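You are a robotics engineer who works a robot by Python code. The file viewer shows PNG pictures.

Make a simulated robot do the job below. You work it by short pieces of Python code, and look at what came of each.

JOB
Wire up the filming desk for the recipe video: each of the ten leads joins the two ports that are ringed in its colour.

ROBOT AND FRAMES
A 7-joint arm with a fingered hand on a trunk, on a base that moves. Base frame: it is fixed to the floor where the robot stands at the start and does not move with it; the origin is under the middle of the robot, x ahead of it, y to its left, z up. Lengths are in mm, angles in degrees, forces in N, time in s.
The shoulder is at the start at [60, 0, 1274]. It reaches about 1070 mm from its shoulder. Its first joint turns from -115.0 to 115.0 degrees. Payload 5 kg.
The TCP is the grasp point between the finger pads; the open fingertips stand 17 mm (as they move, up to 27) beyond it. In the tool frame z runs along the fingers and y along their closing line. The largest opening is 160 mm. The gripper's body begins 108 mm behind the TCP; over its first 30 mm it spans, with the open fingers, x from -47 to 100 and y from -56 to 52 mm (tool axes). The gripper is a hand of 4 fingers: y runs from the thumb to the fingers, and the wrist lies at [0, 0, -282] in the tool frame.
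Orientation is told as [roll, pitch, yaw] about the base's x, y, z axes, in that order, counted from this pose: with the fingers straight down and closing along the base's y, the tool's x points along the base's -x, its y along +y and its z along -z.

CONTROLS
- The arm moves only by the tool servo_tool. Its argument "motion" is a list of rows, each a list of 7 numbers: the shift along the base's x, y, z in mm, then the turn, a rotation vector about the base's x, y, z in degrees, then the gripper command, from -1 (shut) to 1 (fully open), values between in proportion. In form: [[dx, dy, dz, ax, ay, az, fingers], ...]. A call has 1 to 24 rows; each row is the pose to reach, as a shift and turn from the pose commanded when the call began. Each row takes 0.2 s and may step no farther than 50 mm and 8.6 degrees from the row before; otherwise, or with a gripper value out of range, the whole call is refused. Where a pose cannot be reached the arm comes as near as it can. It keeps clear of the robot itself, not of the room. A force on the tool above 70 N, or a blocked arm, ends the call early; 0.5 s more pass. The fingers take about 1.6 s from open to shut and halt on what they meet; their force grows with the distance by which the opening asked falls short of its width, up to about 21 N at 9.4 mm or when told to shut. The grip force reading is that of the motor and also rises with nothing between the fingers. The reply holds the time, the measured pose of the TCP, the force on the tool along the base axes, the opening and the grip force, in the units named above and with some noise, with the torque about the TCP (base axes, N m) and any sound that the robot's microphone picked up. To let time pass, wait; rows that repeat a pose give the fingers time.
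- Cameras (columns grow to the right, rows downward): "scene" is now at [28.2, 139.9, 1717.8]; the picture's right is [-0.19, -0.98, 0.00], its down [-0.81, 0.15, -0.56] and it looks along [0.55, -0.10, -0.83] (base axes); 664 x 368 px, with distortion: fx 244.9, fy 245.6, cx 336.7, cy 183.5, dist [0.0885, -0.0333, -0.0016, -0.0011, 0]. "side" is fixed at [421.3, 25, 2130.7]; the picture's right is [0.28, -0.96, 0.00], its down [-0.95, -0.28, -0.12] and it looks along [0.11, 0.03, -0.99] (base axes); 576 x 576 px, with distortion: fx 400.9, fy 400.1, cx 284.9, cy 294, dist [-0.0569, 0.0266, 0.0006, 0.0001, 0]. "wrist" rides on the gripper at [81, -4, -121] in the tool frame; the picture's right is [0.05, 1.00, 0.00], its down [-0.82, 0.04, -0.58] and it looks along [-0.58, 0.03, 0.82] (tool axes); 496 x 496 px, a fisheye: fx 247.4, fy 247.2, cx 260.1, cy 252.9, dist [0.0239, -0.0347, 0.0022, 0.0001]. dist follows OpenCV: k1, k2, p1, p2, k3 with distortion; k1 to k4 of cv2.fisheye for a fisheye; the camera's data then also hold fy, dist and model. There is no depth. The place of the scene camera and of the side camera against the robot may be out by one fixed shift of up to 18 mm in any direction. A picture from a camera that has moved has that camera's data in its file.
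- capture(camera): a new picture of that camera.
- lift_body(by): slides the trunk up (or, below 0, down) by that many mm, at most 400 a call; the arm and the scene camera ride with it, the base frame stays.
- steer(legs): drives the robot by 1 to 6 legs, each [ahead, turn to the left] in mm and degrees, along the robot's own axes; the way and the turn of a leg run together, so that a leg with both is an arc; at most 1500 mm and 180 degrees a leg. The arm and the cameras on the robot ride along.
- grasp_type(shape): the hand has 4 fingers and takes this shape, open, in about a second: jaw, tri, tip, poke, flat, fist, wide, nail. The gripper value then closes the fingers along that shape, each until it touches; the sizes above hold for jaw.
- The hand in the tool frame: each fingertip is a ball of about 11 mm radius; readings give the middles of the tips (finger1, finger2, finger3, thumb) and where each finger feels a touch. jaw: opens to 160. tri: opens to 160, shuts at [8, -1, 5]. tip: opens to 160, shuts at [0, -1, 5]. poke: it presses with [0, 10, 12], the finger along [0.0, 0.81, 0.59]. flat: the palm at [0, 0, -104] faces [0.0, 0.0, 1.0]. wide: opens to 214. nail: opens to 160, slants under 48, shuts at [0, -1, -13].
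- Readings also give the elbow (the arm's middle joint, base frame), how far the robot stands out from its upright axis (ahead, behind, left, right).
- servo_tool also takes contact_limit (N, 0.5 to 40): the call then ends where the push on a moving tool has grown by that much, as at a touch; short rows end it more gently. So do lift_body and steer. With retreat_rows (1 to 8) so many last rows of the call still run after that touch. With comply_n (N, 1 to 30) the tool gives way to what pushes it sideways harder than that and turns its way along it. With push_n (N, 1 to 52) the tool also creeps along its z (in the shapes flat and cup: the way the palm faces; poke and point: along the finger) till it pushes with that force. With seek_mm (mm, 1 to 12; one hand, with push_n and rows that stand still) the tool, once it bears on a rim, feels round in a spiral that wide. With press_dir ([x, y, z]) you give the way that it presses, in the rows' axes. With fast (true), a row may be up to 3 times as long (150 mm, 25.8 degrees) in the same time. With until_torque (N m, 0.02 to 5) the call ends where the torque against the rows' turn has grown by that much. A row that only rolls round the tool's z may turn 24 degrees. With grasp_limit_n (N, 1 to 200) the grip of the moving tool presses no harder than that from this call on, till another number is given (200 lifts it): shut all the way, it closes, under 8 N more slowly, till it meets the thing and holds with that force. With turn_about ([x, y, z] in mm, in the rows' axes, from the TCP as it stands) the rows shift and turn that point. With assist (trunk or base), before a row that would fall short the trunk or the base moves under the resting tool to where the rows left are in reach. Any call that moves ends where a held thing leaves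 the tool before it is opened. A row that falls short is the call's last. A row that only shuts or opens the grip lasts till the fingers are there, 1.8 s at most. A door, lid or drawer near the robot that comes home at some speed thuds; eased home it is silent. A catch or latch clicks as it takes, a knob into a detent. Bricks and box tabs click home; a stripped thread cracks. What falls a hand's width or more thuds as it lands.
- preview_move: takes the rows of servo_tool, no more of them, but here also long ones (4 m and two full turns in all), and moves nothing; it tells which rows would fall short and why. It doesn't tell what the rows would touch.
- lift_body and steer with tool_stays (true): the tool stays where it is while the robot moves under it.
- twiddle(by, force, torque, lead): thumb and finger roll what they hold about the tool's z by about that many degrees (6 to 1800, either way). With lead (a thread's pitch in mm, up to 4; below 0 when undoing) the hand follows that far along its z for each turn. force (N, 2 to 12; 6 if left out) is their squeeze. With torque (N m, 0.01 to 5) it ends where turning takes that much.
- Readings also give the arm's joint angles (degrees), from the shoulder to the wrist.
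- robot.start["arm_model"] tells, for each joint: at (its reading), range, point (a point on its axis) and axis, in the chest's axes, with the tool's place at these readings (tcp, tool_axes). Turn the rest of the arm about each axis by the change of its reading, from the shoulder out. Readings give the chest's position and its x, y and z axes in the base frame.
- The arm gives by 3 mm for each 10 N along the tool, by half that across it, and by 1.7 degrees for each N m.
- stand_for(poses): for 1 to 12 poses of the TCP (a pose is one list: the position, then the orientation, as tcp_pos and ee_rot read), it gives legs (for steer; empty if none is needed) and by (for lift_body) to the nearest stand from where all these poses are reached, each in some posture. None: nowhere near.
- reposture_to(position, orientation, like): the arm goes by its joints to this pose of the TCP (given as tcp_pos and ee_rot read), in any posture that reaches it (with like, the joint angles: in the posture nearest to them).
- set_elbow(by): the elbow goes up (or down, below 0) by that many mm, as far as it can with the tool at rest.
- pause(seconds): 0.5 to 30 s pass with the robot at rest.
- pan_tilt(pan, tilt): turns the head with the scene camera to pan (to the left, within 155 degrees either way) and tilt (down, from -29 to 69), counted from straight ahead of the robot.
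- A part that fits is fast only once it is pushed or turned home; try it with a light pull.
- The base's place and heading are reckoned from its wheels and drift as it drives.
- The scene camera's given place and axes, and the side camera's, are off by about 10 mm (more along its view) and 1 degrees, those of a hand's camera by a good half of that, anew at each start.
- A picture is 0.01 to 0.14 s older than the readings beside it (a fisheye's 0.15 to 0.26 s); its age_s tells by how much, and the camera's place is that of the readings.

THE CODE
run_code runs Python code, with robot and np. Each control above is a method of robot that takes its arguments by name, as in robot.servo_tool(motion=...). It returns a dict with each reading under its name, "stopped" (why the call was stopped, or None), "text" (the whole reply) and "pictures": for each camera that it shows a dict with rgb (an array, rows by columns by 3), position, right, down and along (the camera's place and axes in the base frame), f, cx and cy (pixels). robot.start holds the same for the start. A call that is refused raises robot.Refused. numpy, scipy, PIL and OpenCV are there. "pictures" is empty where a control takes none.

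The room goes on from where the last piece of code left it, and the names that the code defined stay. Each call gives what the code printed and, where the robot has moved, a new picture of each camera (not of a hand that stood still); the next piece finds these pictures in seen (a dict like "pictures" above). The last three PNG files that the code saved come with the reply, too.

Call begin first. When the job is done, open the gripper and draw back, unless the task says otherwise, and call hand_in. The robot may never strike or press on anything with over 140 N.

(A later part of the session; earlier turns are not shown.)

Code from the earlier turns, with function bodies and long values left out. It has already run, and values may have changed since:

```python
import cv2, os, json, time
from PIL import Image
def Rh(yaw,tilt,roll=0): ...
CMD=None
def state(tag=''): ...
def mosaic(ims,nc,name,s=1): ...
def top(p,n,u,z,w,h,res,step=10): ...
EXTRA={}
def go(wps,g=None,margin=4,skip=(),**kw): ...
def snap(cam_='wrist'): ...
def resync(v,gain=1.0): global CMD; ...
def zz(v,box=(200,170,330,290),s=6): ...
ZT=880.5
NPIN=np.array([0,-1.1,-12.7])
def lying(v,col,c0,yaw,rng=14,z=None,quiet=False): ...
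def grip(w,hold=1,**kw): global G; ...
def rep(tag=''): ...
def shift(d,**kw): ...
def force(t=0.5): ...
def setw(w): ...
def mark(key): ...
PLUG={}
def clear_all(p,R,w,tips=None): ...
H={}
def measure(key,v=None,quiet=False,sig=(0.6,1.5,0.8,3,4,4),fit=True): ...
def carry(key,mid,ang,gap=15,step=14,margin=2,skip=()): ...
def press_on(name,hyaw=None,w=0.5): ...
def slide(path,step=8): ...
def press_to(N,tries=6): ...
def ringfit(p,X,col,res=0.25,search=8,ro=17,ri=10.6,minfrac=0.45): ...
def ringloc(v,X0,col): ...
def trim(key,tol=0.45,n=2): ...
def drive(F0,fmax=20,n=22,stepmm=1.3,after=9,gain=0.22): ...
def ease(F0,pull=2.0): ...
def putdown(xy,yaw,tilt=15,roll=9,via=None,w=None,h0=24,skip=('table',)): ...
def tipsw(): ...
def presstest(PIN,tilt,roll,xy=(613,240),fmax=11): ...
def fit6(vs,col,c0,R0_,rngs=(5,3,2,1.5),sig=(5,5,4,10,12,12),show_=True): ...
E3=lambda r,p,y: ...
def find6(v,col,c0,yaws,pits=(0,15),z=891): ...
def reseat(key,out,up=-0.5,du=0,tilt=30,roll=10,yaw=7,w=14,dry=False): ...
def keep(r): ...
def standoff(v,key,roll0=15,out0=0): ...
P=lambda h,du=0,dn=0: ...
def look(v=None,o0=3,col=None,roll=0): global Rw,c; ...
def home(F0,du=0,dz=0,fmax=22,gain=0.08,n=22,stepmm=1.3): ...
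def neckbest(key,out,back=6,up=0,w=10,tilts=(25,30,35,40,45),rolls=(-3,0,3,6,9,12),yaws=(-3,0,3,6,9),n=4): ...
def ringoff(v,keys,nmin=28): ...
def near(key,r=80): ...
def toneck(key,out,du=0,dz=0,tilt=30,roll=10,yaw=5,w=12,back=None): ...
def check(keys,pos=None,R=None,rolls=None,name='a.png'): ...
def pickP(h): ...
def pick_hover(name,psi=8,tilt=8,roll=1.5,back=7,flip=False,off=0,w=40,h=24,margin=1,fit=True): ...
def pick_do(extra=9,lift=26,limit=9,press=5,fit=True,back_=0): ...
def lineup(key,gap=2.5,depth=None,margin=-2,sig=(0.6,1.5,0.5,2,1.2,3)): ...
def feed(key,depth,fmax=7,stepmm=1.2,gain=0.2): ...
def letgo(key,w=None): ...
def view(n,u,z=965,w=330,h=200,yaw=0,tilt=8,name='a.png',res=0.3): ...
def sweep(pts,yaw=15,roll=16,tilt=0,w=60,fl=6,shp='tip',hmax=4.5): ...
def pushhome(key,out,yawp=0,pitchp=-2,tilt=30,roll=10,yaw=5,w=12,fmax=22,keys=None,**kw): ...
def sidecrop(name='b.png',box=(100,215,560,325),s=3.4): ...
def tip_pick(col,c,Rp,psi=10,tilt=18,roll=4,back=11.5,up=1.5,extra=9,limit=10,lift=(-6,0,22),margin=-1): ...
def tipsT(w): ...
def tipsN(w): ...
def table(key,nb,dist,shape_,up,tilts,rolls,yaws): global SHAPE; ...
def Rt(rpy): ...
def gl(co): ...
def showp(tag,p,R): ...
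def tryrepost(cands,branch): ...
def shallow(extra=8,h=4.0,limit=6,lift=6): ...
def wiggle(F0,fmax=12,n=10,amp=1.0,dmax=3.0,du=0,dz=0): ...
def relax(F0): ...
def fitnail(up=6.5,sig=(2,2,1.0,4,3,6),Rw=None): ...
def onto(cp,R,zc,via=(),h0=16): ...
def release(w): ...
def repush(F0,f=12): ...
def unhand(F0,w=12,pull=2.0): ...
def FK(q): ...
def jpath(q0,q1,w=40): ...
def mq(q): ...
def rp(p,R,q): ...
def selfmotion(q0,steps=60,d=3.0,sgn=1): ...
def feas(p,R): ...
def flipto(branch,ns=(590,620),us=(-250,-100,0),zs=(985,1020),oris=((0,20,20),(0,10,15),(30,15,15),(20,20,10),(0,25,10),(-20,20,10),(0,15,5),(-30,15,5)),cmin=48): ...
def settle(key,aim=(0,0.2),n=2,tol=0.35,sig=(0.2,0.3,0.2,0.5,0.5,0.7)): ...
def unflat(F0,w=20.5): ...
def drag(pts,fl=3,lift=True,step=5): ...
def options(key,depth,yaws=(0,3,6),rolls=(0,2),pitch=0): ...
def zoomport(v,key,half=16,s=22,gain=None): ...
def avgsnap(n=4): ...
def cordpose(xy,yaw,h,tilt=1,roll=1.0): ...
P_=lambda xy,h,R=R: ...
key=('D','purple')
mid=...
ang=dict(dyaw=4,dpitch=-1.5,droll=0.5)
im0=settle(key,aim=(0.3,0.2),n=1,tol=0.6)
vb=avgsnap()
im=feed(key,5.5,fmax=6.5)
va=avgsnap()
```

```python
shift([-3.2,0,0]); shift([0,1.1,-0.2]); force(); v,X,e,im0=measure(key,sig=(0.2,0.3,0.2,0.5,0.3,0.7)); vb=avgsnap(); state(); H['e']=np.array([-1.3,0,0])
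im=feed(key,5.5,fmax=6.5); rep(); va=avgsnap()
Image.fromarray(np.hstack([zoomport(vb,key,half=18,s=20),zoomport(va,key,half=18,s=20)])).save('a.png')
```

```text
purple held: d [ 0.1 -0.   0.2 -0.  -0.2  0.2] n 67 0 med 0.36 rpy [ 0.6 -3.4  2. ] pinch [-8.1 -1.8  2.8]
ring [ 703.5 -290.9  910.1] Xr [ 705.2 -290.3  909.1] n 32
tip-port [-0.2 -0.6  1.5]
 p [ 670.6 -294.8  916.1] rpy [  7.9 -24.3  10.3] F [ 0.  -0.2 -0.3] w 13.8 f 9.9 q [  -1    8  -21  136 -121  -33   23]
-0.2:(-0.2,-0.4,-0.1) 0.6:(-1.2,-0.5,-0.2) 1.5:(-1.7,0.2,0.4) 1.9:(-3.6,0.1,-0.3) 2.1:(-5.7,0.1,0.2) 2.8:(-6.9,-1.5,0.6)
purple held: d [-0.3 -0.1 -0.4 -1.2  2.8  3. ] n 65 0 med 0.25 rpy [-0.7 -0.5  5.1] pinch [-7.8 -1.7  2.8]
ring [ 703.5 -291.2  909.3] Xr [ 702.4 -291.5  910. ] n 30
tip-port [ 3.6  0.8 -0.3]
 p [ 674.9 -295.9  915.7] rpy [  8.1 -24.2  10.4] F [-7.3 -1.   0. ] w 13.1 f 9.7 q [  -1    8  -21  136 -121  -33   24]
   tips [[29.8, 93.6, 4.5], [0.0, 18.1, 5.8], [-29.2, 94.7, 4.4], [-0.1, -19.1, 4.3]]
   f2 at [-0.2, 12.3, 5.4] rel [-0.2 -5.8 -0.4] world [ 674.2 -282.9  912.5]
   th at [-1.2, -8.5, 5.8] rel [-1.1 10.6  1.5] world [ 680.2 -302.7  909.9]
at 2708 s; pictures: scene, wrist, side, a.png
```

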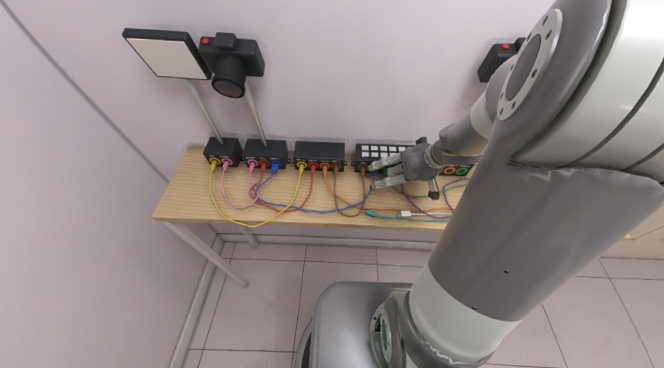

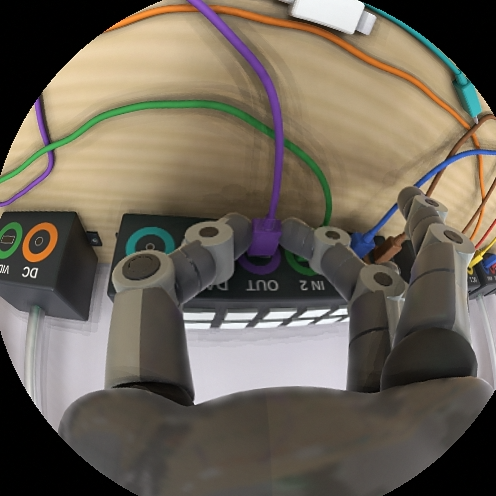

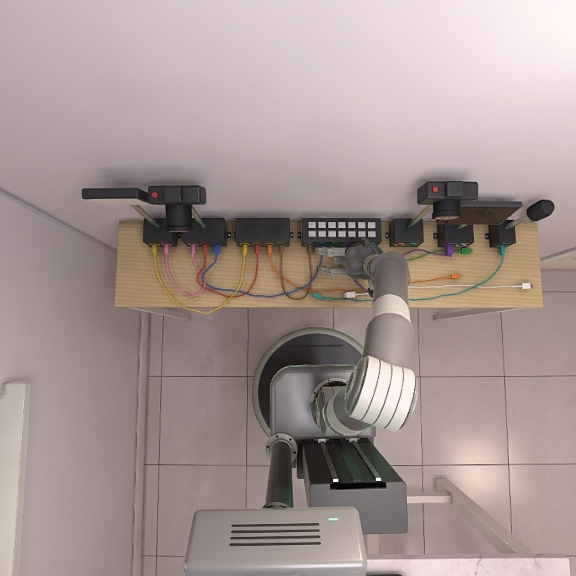

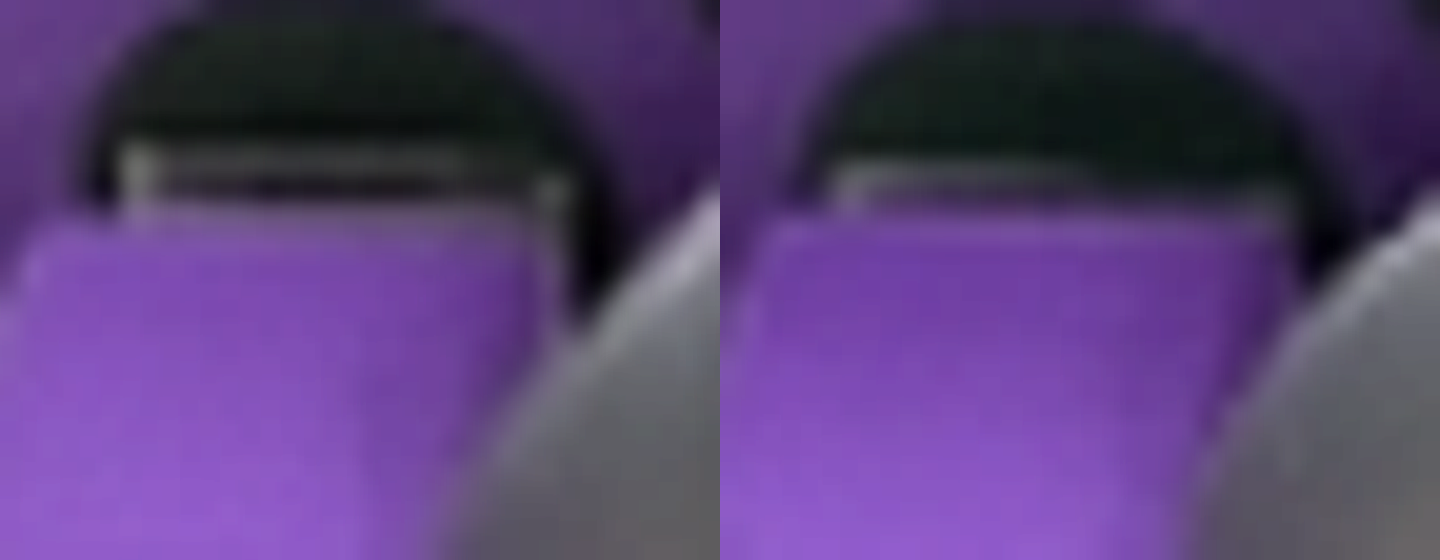

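```python
F0=H['F0']; grip(0,hold=2,grasp_limit_n=15); print((force()-F0).round(1))
adv=wiggle(F0,fmax=10,n=8,amp=0.6,dmax=2.5)
v,X,e,im=measure(key,sig=(1,0.6,0.6,1.5,1.5,2)); rep()
mosaic([im,cv2.resize(zz(v,(215,205,305,295),7),(648,648))],2,'a.png',0.8)
```

```text
[-5.4 -0.6  0.4]
0.5:(-7.3,-1.9,0.8) 1.7:(-9.0,-1.5,0.5) 2.3:(-10.3,-0.8,0.8) 2.2:(-9.0,-1.8,0.3) 2.6:(-10.3,-2.4,0.5)
purple held: d [-0.6  0.6  0.   1.1 -0.8 -0.5] n 56 0 med 0.27 rpy [ 0.4 -1.3  4.5] pinch [-7.4 -1.8  3. ]
ring [ 703.5 -291.1  910.8] Xr [ 704.2 -290.9  910.3] n 26
tip-port [ 6.4  0.8 -0.4]
 p [ 678.7 -296.6  917.4] rpy [  8.1 -24.1  10.4] F [-10.9  -2.4   0.2] w 13.2 f 15.2 q [  -1    9  -21  135 -121  -33   24]
   tips [[30.3, 93.7, 4.3], [0.0, 18.1, 5.8], [-29.2, 94.7, 4.4], [0.0, -18.1, 4.0]]
   f2 at [-0.3, 11.3, 5.1] rel [-0.3 -6.8 -0.7] world [ 678.2 -284.6  914.4]
   th at [-1.5, -8.8, 4.4] rel [-1.5  9.3  0.4] world [ 683.7 -303.9  912.9]
at 2718 s; pictures: scene, wrist, side, a.png
```

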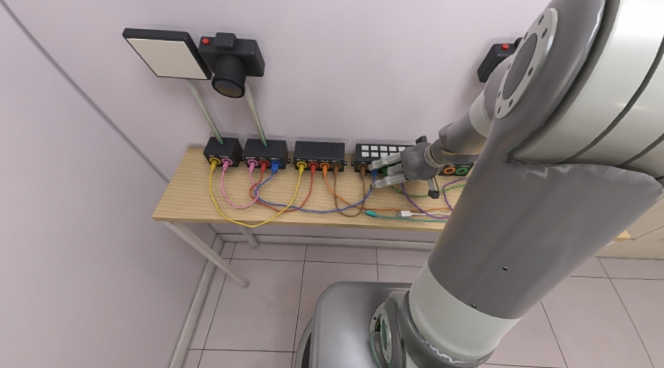

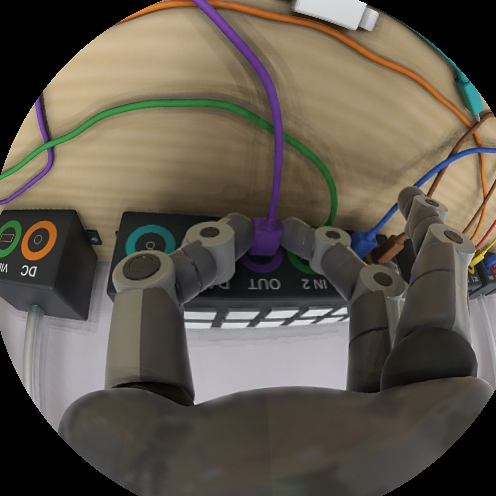

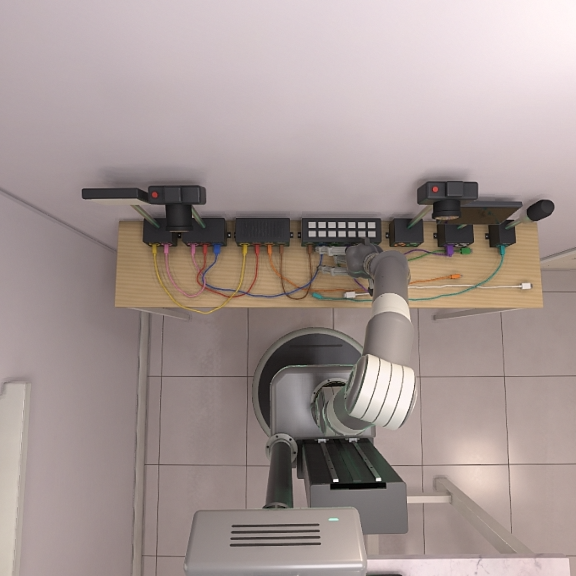

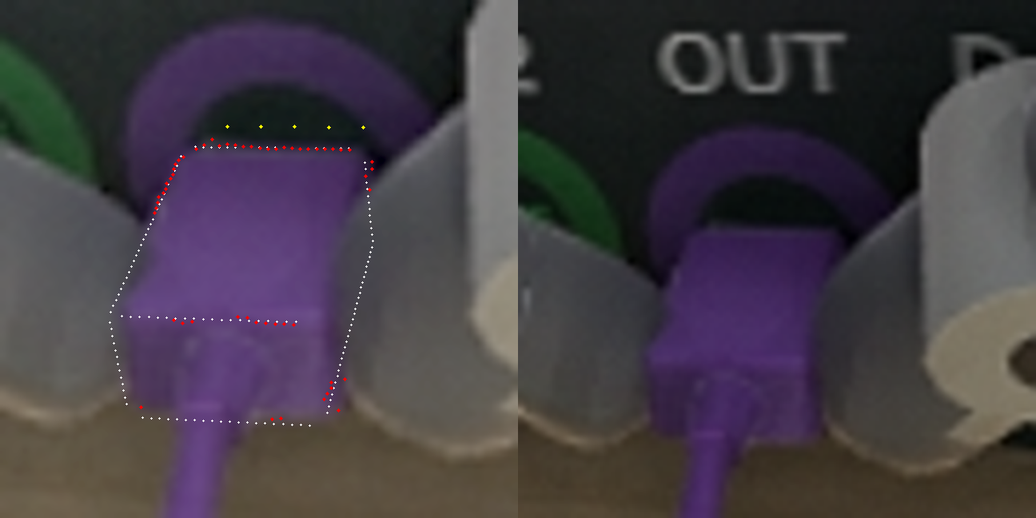

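```python
grip(0,hold=2,grasp_limit_n=200)
ok=home(F0,du=0.3,dz=0,fmax=14.5,gain=0.06,n=6,stepmm=1.1); rep(); print(ok)
if ok: unflat(F0,w=19.5); mark(key)
else:
    relax(F0); grip(0,hold=1,grasp_limit_n=3); grip(19.5,hold=1); rep('open'); shift([-5,-0.3,2],step=2); shift([-7,0,6],step=3); shift([-8,0,20],step=8); v=snap(); resync(v,.8)
v=check([('D','blue'),('D','green'),('D','purple')],pos=[648,-262,960],R=Rh(4,18,5)); state()
```

```text
1.5:(-10.7,-2.6,0.7) 1.8:(-12.3,-0.8,1.1) 2.6:(-13.1,-1.9,1.1) 2.8:(-15.1,-1.1,1.4)
 p [ 680.4 -295.6  915.7] rpy [  8.1 -24.   10.6] F [-15.3  -1.    1.2] w 13.9 f 20.6 q [  -1    9  -21  134 -121  -34   24]
   tips [[30.3, 93.7, 4.3], [0.0, 18.1, 5.8], [-29.2, 94.7, 4.4], [0.0, -18.1, 4.0]]
   f2 at [0.6, 11.7, 4.7] rel [ 0.6 -6.4 -1.1] world [ 678.8 -283.5  912.7]
   th at [-1.2, -8.0, 5.1] rel [-1.2 10.1  1.1] world [ 685.3 -302.   910.5]
False
relaxed [-1.3  0.2 -1.1]
open p [ 680.2 -296.3  917.7] rpy [  8.1 -24.3  10.5] F [-0.8  0.1  0.3] w 20.2 f 0.0 q [  -1    9  -21  135 -120  -33   24]
   tips [[29.7, 125.0, -14.1], [0.1, 19.8, 5.9], [-29.9, 125.4, -14.8], [-0.5, -23.3, 4.1]]
   f2 at [0.6, 22.0, 5.7] rel [ 0.5  2.2 -0.2] world [ 676.6 -274.   915.1]
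('D', 'blue') ring [ 704.  -215.1  909.8] [ 702.5 -215.7  911.1] 47  blue stands off 1.0 roll,pitch,yaw [-3.4 -0.9 -2.3] dy,dz [0.2 0.1] n 122
('D', 'green') ring [ 703.7 -252.9  909.5] [ 700.1 -253.6  912.6] 44  green stands off 0.5 roll,pitch,yaw [-6.4 -1.5 -1.1] dy,dz [0.  0.1] n 124
('D', 'purple') ring [ 703.5 -290.9  909.4] [ 700.3 -290.9  912.2] 46  purple stands off 2.2 roll,pitch,yaw [3.8 1.5 7.2] dy,dz [-0.1  0. ] n 120
 p [ 648.6 -261.2  960.6] rpy [  5.2 -18.    3.9] F [0.  0.  0.1] w 116.2 f 0.1 q [  -8   -2  -17  136 -154  -35   72]
at 2736 s; pictures: scene, wrist, side, a.png
```

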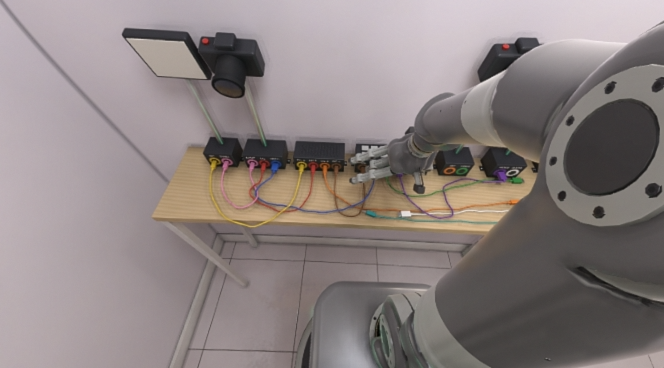

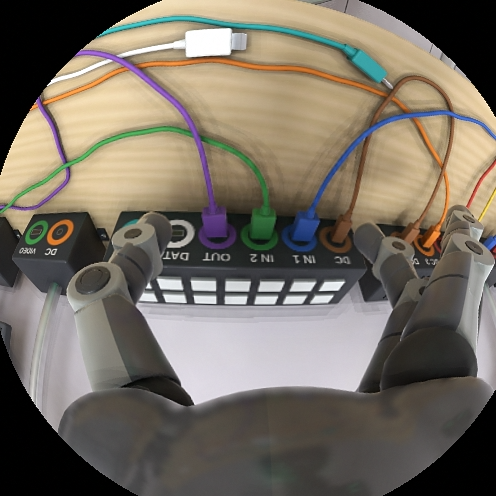

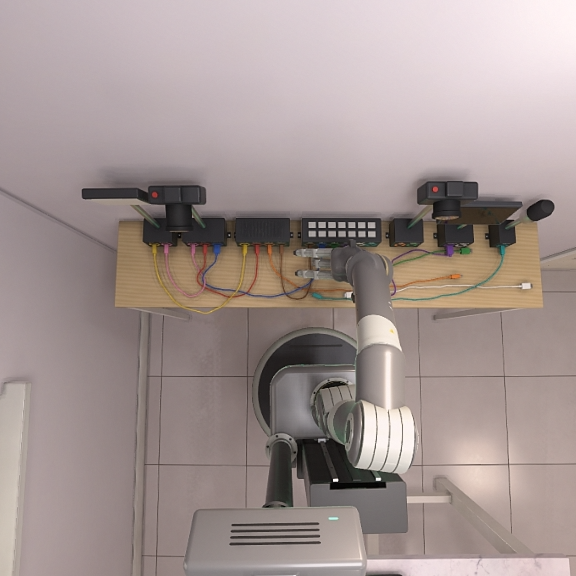

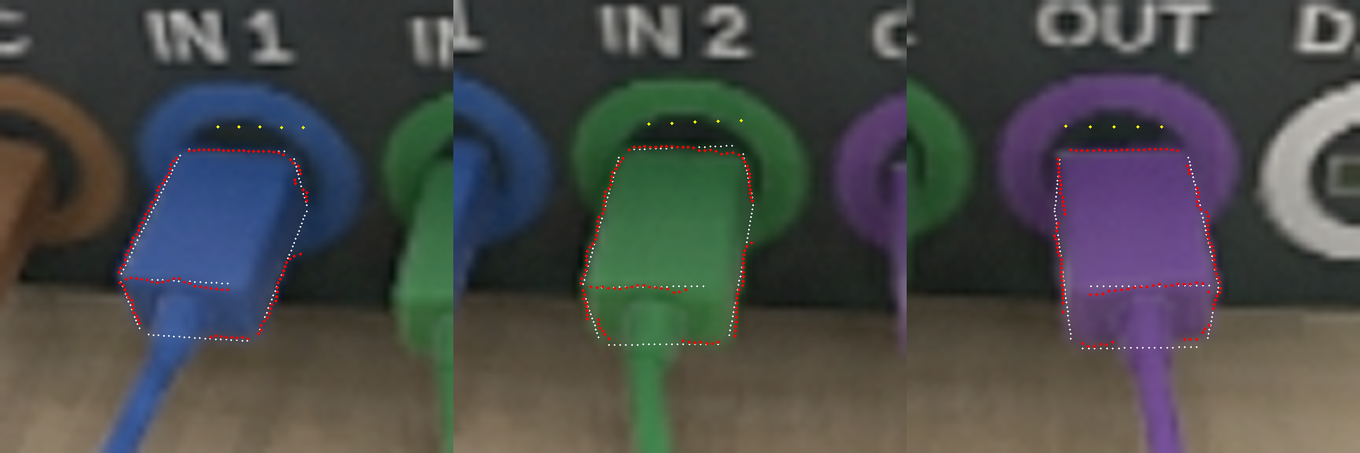

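```python
EXTRA['pDgreen'][0][1]+=2.3; EXTRA['rDgreen'][0][1]+=3
setw(40)
ok=pushhome(key,2.2,yawp=3.5,pitchp=0,tilt=26,roll=7,yaw=4,w=12,fmax=26,keys=[('D','green'),('D','purple')]); print(ok); rep()
```

```text
rings 3 [-0.1 -0.4 -0.7]
   th at [-9.1, -13.0, 9.4] rel [-8.7  5.8  5.7] world [ 675.9 -303.4  907.9]
at neck p [ 662.1 -292.4  913.9] rpy [  7.1 -25.9   3.4] F [-0.4 -0.1  0.1] w 11.9 f 0.2 q [  -4    5  -22  141 -118  -24   24]
neck w 2.2 F [-0.7  0.1 -0.4]
   >> heard: snap
heard: snap
0.1:(-4.0,-0.6,-0.5) 1.7:(-6.4,-1.7,-0.5) 1.1:(-6.3,-1.5,0.1)* 1.4:(-8.4,-2.0,-0.2) 2.0:(-12.7,-1.0,0.4) 2.2:(-16.0,-0.8,0.1)
pull 0.0:-2.4 -0.2:0.2 0.6:3.3
repush [-16.2  -0.1  -0.3]
relaxed [0.1 0.9 0. ]
('D', 'green') ring [ 703.7 -253.2  910.7] [ 701.4 -253.7  912.6] 46  green stands off 1.2 roll,pitch,yaw [-4.3 -1.7 -0.5] dy,dz [0. 0.] n 134
('D', 'purple') ring [ 703.5 -291.1  910.8] [ 703.2 -291.   911. ] 42  purple stands off 0.9 roll,pitch,yaw [6.3 0.1 5. ] dy,dz [ 0.3 -0. ] n 126
True
 p [ 653.6 -273.6  960.6] rpy [  2.7 -21.1   0. ] F [ 0.2 -0.3 -0. ] w 119.1 f 0.0 q [  -6   -3  -14  138 -161  -28   79]
   tips [[30.3, 124.6, -15.4], [-0.5, 71.5, 6.3], [-30.1, 122.1, -11.7], [0.7, -73.1, 4.7]]
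at 2775 s; pictures: scene, wrist, side, b.png, a.png
```

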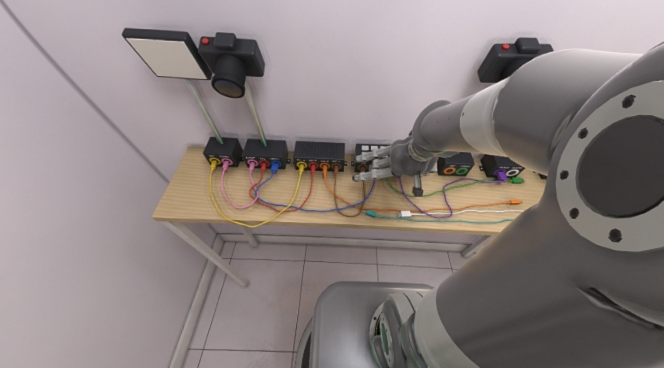

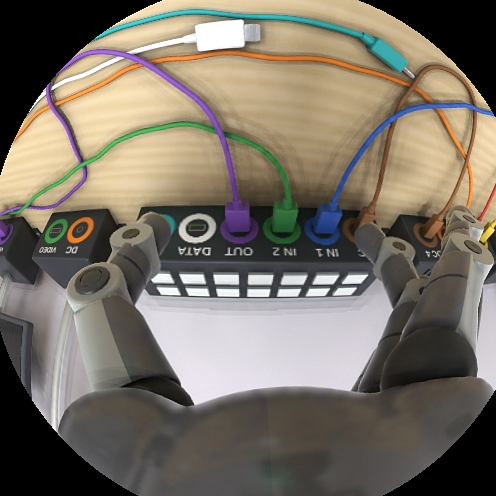

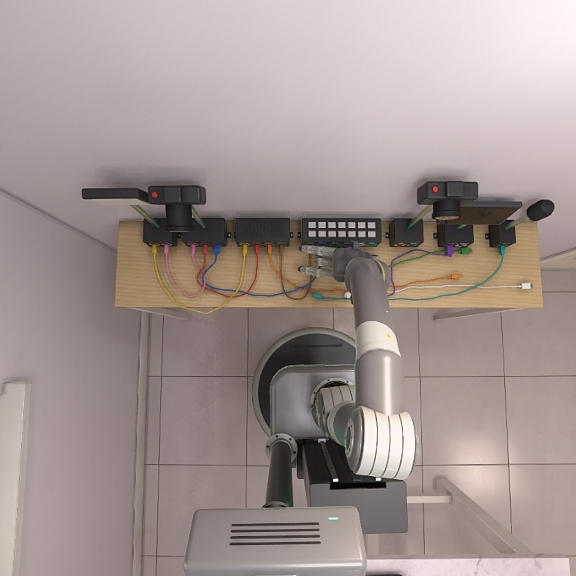

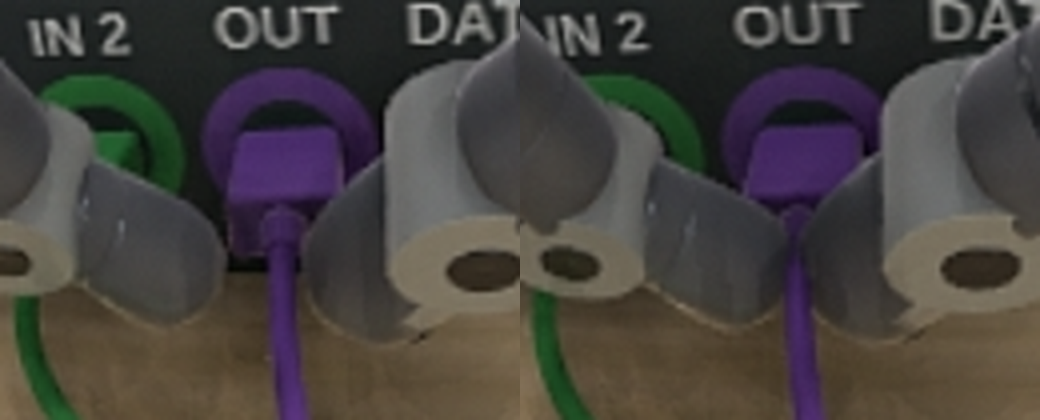

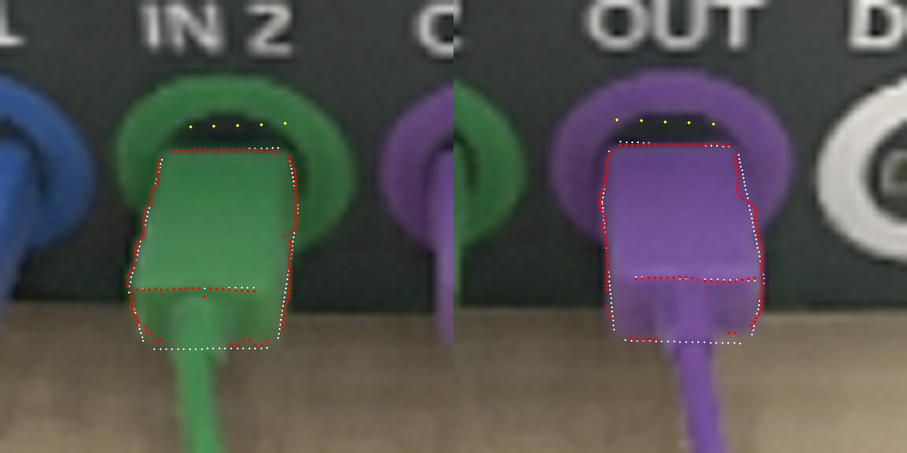

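```python
EXTRA['pDpurple'][0][1]-=2.0; EXTRA['rDpurple'][0][1]-=2.6
v=view(585,-270,z=970,w=300,h=190,yaw=40,tilt=8)
cT,yT,ov2=lying(v,'teal',(549,-200),60); PLUG['teal L']=(cT,yT)
c,yaw,ov=lying(v,'white',(550,-304),90); PLUG['white L']=(c,yaw)
setw(50); v,ov=pick_hover('white L',psi=0,tilt=3,roll=1.0,back=3,w=36,fit=False)
Image.fromarray(cv2.resize(zz(v,(170,150,350,330),4),(648,648))).save('b.png')
```

```text
teal lying at [ 546.3 -199.6  886.1] yaw 67.8 cover 0.73 n 46 med 0.22
white lying at [ 549.5 -303.4  886.5] yaw 93.3 cover 0.93 n 47 med 0.56
hover p [ 548.4 -305.4  903.7] rpy [ 1.2 -3.1 93.3] F [-0.1 -0.   0. ] w 36.6 f 0.1 q [  -7    3  -21  139 -162  -47  -10]
{}
at 2791 s; pictures: scene, wrist, side, a.png, b.png
```

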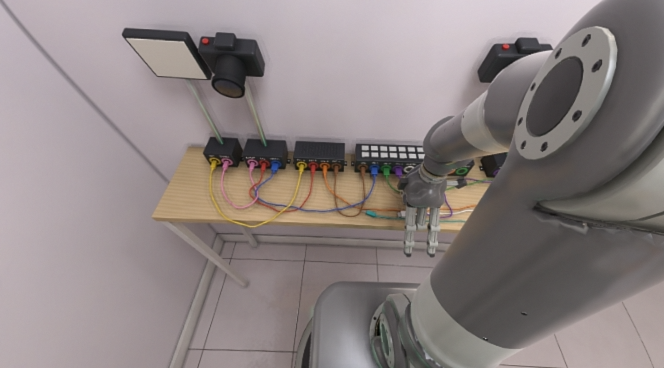

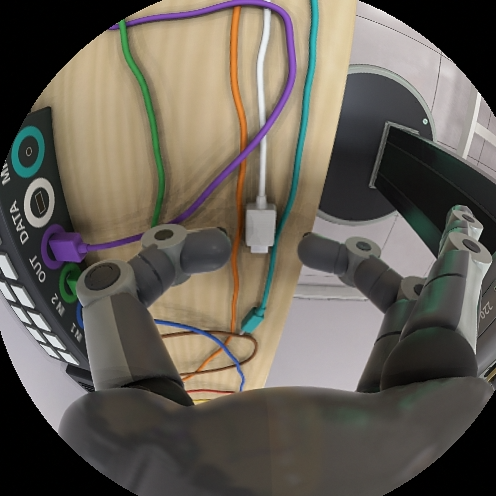

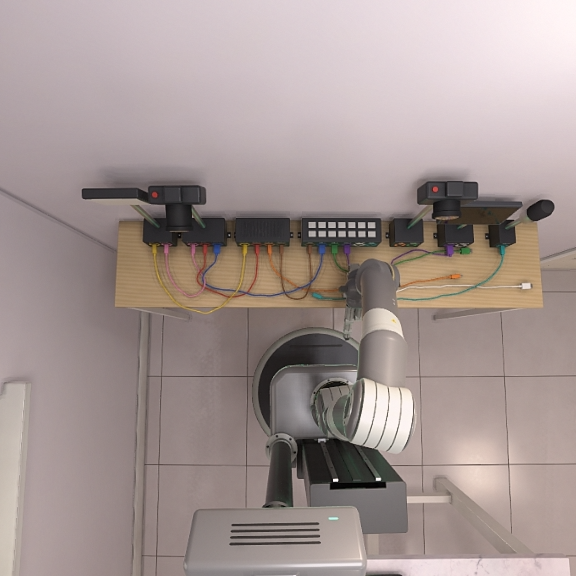

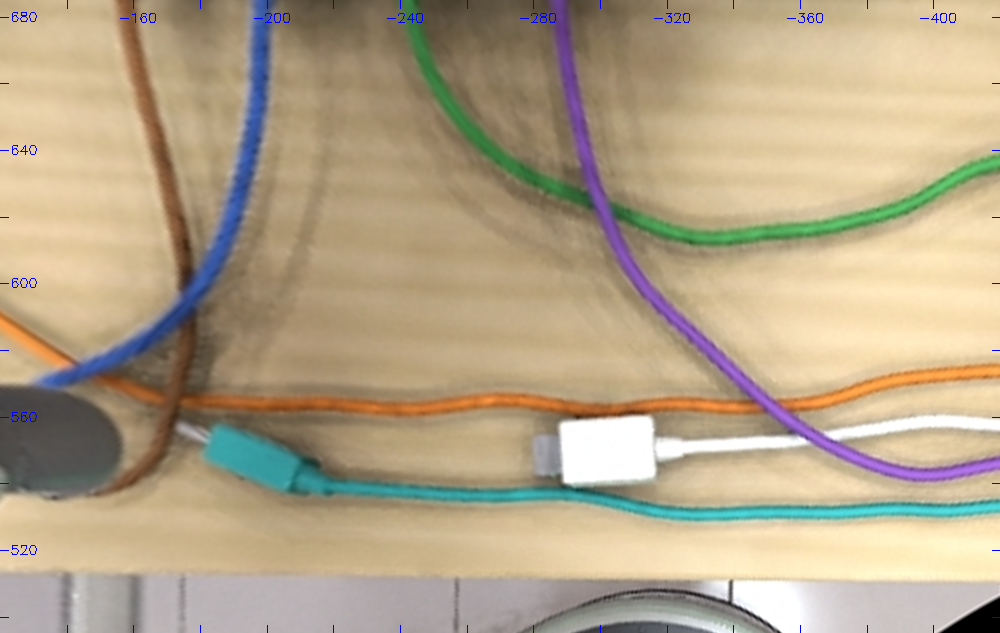

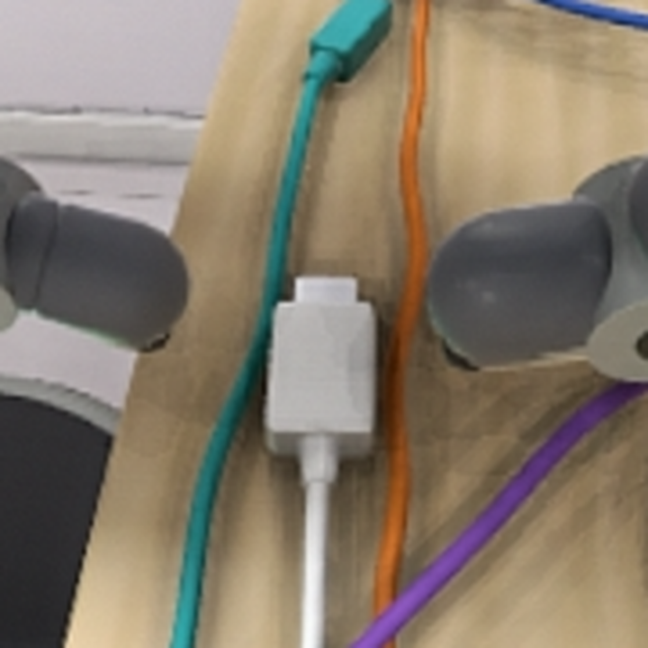

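```python
PLUG['white L']=(np.array([549.0,-303.4,886.5]),92.0)
ims=shallow(extra=7,h=4.3,limit=5,lift=0.8)
hz=(CMD[0]+CMD[1]@NPIN)[2]-ZT-11.1; print(hz)
pts=[((546,-285),90),((542,-262),88),((552,-256),92),((575,-252),96),((592,-250),98),((575,-252),95),((564,-254),92)]
wp=[cordpose(xy,yw,hz,tilt=3,roll=1) for xy,yw in pts]
for p_,R_ in wp: print({k:x for k,x in clear_all(p_,R_,14).items() if k[1]!='table'},end=' ')
r=go(wp[:5],step=4,astep=2,margin=None,contact_limit=5); v1=snap(); rep('far')
mosaic(ims+[cv2.resize(zz(v1,(170,150,350,330),4),(648,648))],3,'a.png',0.7)
```

```text
pinch height 14.3 off [-2.5 -0.1  8.3] [-0.   0.1  0.5]
shut p [ 547.5 -305.4  881.9] rpy [ 1.  -3.1 91.8] F [-0.1  0.2  0.6] w 13.5 f 5.5 q [  -6    6  -21  140 -161  -42  -12]
   tips [[30.2, 111.0, -3.8], [0.0, 16.6, -12.2], [-30.0, 107.2, -2.0], [-0.5, -21.0, -13.8]]
   f2 at [0.0, 8.7, -9.3] rel [ 0.  -7.9  2.9] world [ 539.  -306.2  891.3]
   th at [0.9, -10.9, -9.1] rel [ 1.4 10.1  4.7] world [ 558.6 -306.5  890.7]
up p [ 549.3 -305.9  883.5] rpy [ 1.  -3.1 91.8] F [0.1 0.1 0.9] w 13.5 f 4.9 q [  -6    6  -21  140 -161  -43  -12]
   tips [[30.1, 103.2, 1.4], [0.0, 16.6, -12.2], [-29.5, 100.3, 1.5], [-0.5, -21.0, -13.8]]
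   f2 at [-0.2, 8.3, -10.4] rel [-0.2 -8.3  1.8] world [ 541.2 -306.6  894. ]
   th at [0.9, -11.2, -7.5] rel [1.4 9.8 6.3] world [ 560.6 -306.9  890.7]
4.599999999999932
{} {} {} {} {('th', 'rDgreen'): 9.0, ('th', 'pDgreen'): 10.2} {} {} far p [ 591.5 -250.1  884.2] rpy [ 0.9 -2.6 97.8] F [-1.4 -0.3  3.1] w 13.4 f 4.8 q [ -17   10  -21  134 -159  -44   -8]
   tips [[30.1, 103.2, 1.4], [0.0, 16.6, -12.2], [-29.5, 100.3, 1.5], [0.1, -20.2, -14.8]]
   f2 at [-1.4, 8.1, -6.2] rel [-1.4 -8.5  6. ] world [ 583.4 -250.1  890.6]
   th at [-3.8, -11.2, -4.6] rel [-3.9  9.  10.2] world [ 602.1 -245.   888.8]
at 2805 s; pictures: scene, wrist, side, a.png
```

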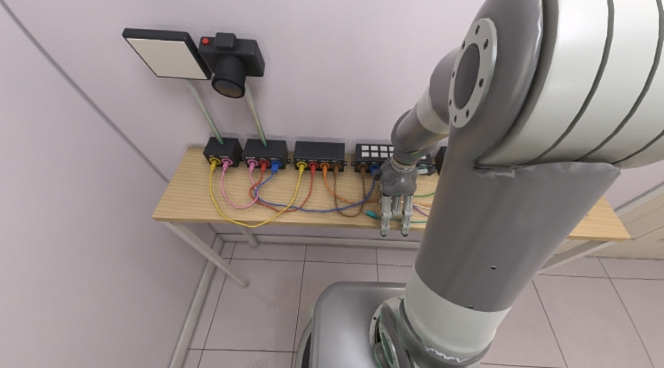

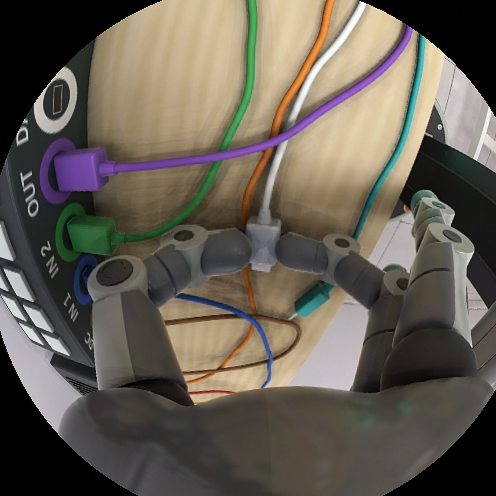

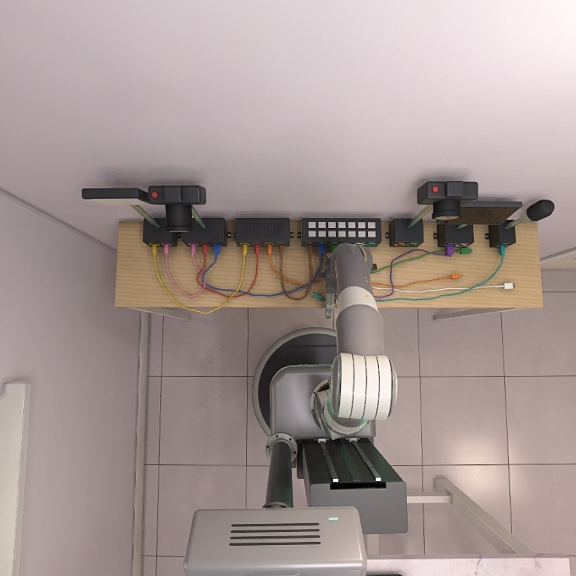

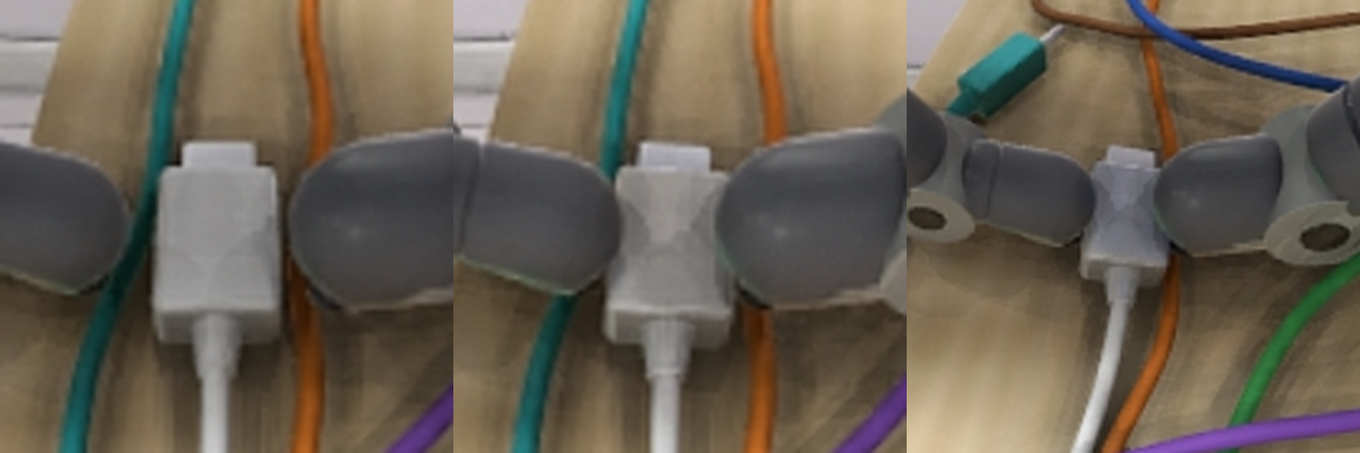

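```python
r=go(wp[5:],step=4,astep=2,margin=None,contact_limit=5); va,vb=release(27)
c,yaw,ov=lying(vb,'white',(564,-251),92); PLUG['white L']=(c,yaw)
Image.fromarray(top(vb,580,-260,886,220,150,0.22,20)).save('a.png'); Image.fromarray(ov).save('b.png')
```

```text
white lying at [ 564.7 -246.5  886.5] yaw 92.7 cover 0.85 n 44 med 0.54
at 2813 s; pictures: scene, wrist, side, a.png, b.png
```

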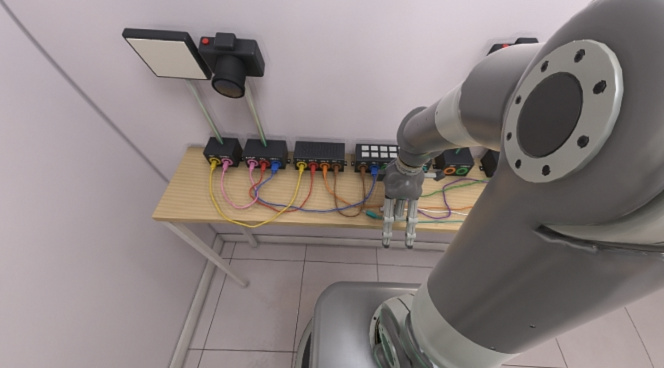

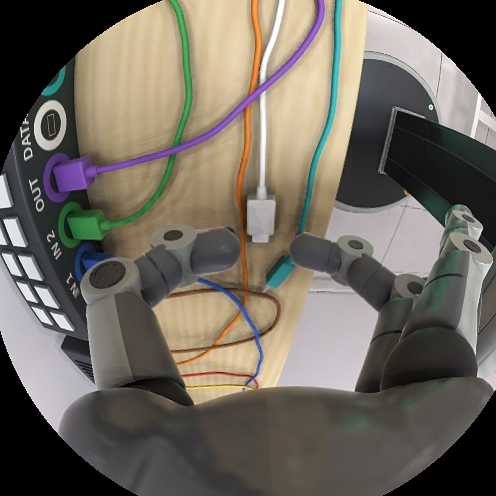

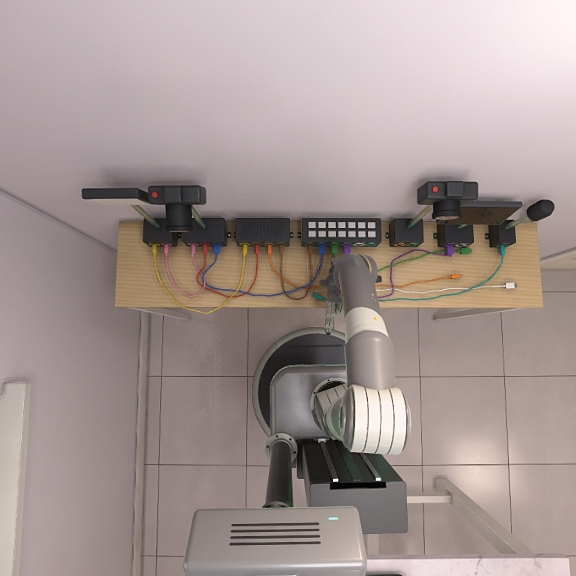

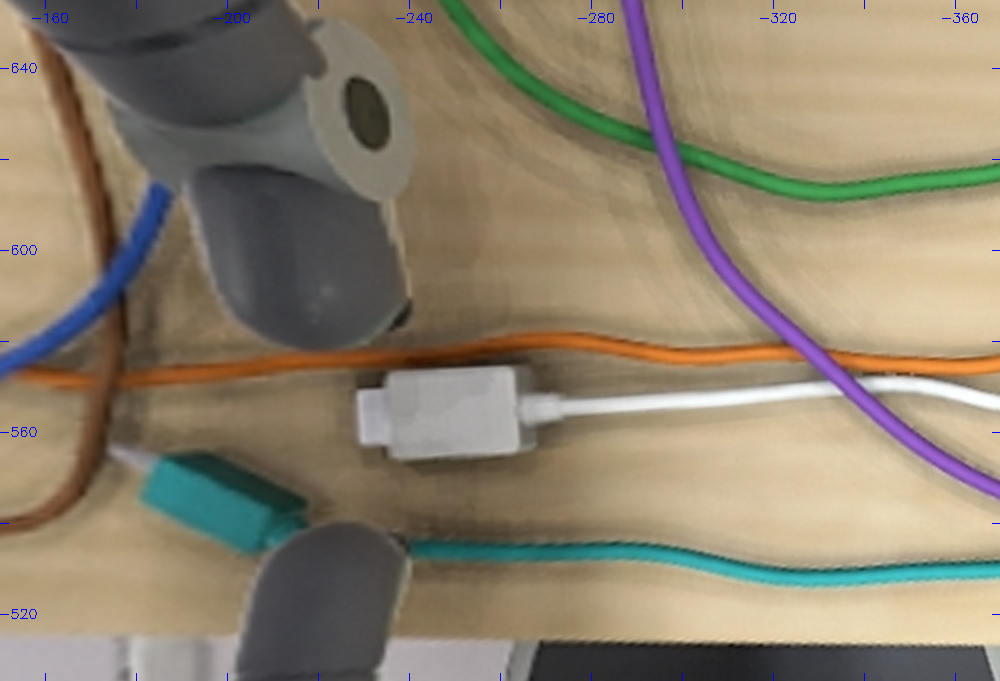

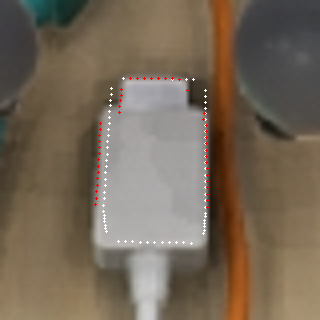

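```python
PLUG['white L']=(np.array([564.0,-252.5,886.5]),92.0)
v0,v1=sweep([(569.5,-288),(582,-284),(598,-270),(603,-240)],yaw=88,roll=12,tilt=3,w=60,fl=4)
v=view(585,-260,z=965,w=260,h=170,yaw=60,tilt=6,res=0.25)
c,yaw,ov=lying(v,'white',(564,-252),92,rng=5); cT,yT,ov2=lying(v,'teal',(546,-200),62); PLUG['teal L']=(cT,yT)
```

```text
thumb down at 2.5
STOP stopped in row 13: the force on the tool changed by as much as was asked; the commanded pose now lies on the row's line, as far along as the tool got []
swept p [ 559.3 -261.3  909.9] rpy [11.6 -3.  88. ] F [-0.2  1.2  2.4] w 60.5 f 0.0 q [ -16   10  -23  130 -156  -61    6]
white lying at [ 572.8 -248.1  886.5] yaw 95.3 cover 0.69 n 40 med 0.36
teal lying at [ 544.8 -199.5  886.1] yaw 63.9 cover 0.71 n 46 med 0.44
at 2832 s; pictures: scene, wrist, side, a.png
```

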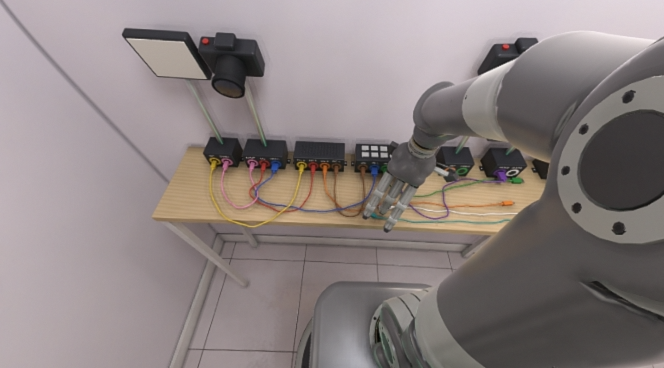

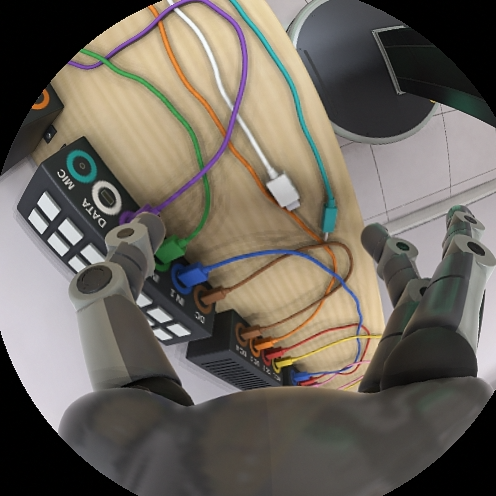

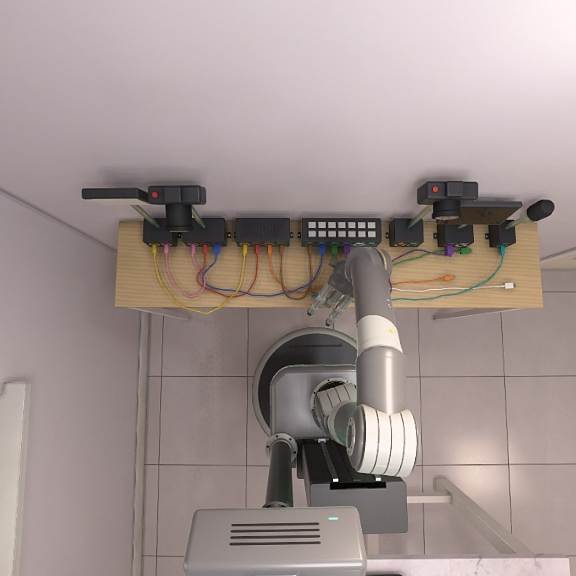

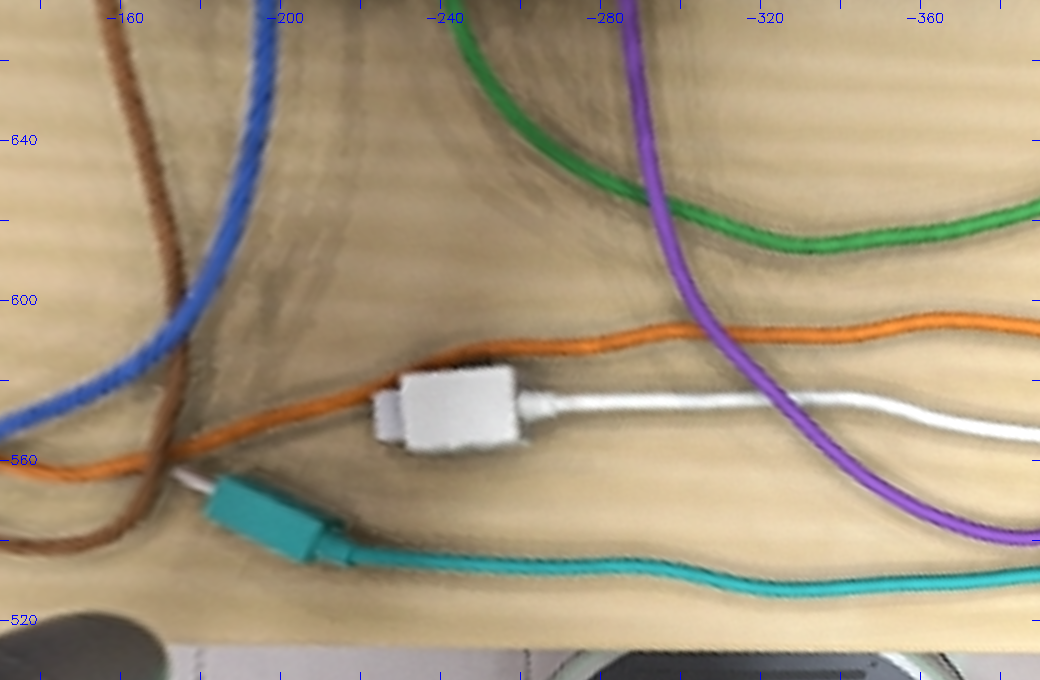

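```python
PLUG['white L']=(c,yaw)
v0,v1=sweep([(580.5,-282),(600,-276),(614,-258),(622,-240)],yaw=85,roll=12,tilt=3,w=60,fl=6)
Image.fromarray(top(v1,600,-260,886,260,170,0.3,20)).save('b.png')
v=view(585,-260,z=965,w=260,h=170,yaw=60,tilt=6,res=0.25)
c,yaw,ov=lying(v,'white',(572,-249),95,rng=5); cT,yT,ov2=lying(v,'teal',(545,-200),62); PLUG['teal L']=(cT,yT)
```

```text
thumb down at 3.1
swept p [ 580.1 -237.8  908.2] rpy [11.8 -3.2 84.8] F [-0.3 -1.2  2.2] w 59.3 f 0.1 q [ -17   13  -22  127 -153  -62   11]
white lying at [ 573.9 -240.5  886.5] yaw 103.7 cover 0.78 n 43 med 0.22
teal lying at [ 544.3 -199.3  886.1] yaw 64.4 cover 0.68 n 46 med 0.49
at 2850 s; pictures: scene, wrist, side, b.png, a.png
```

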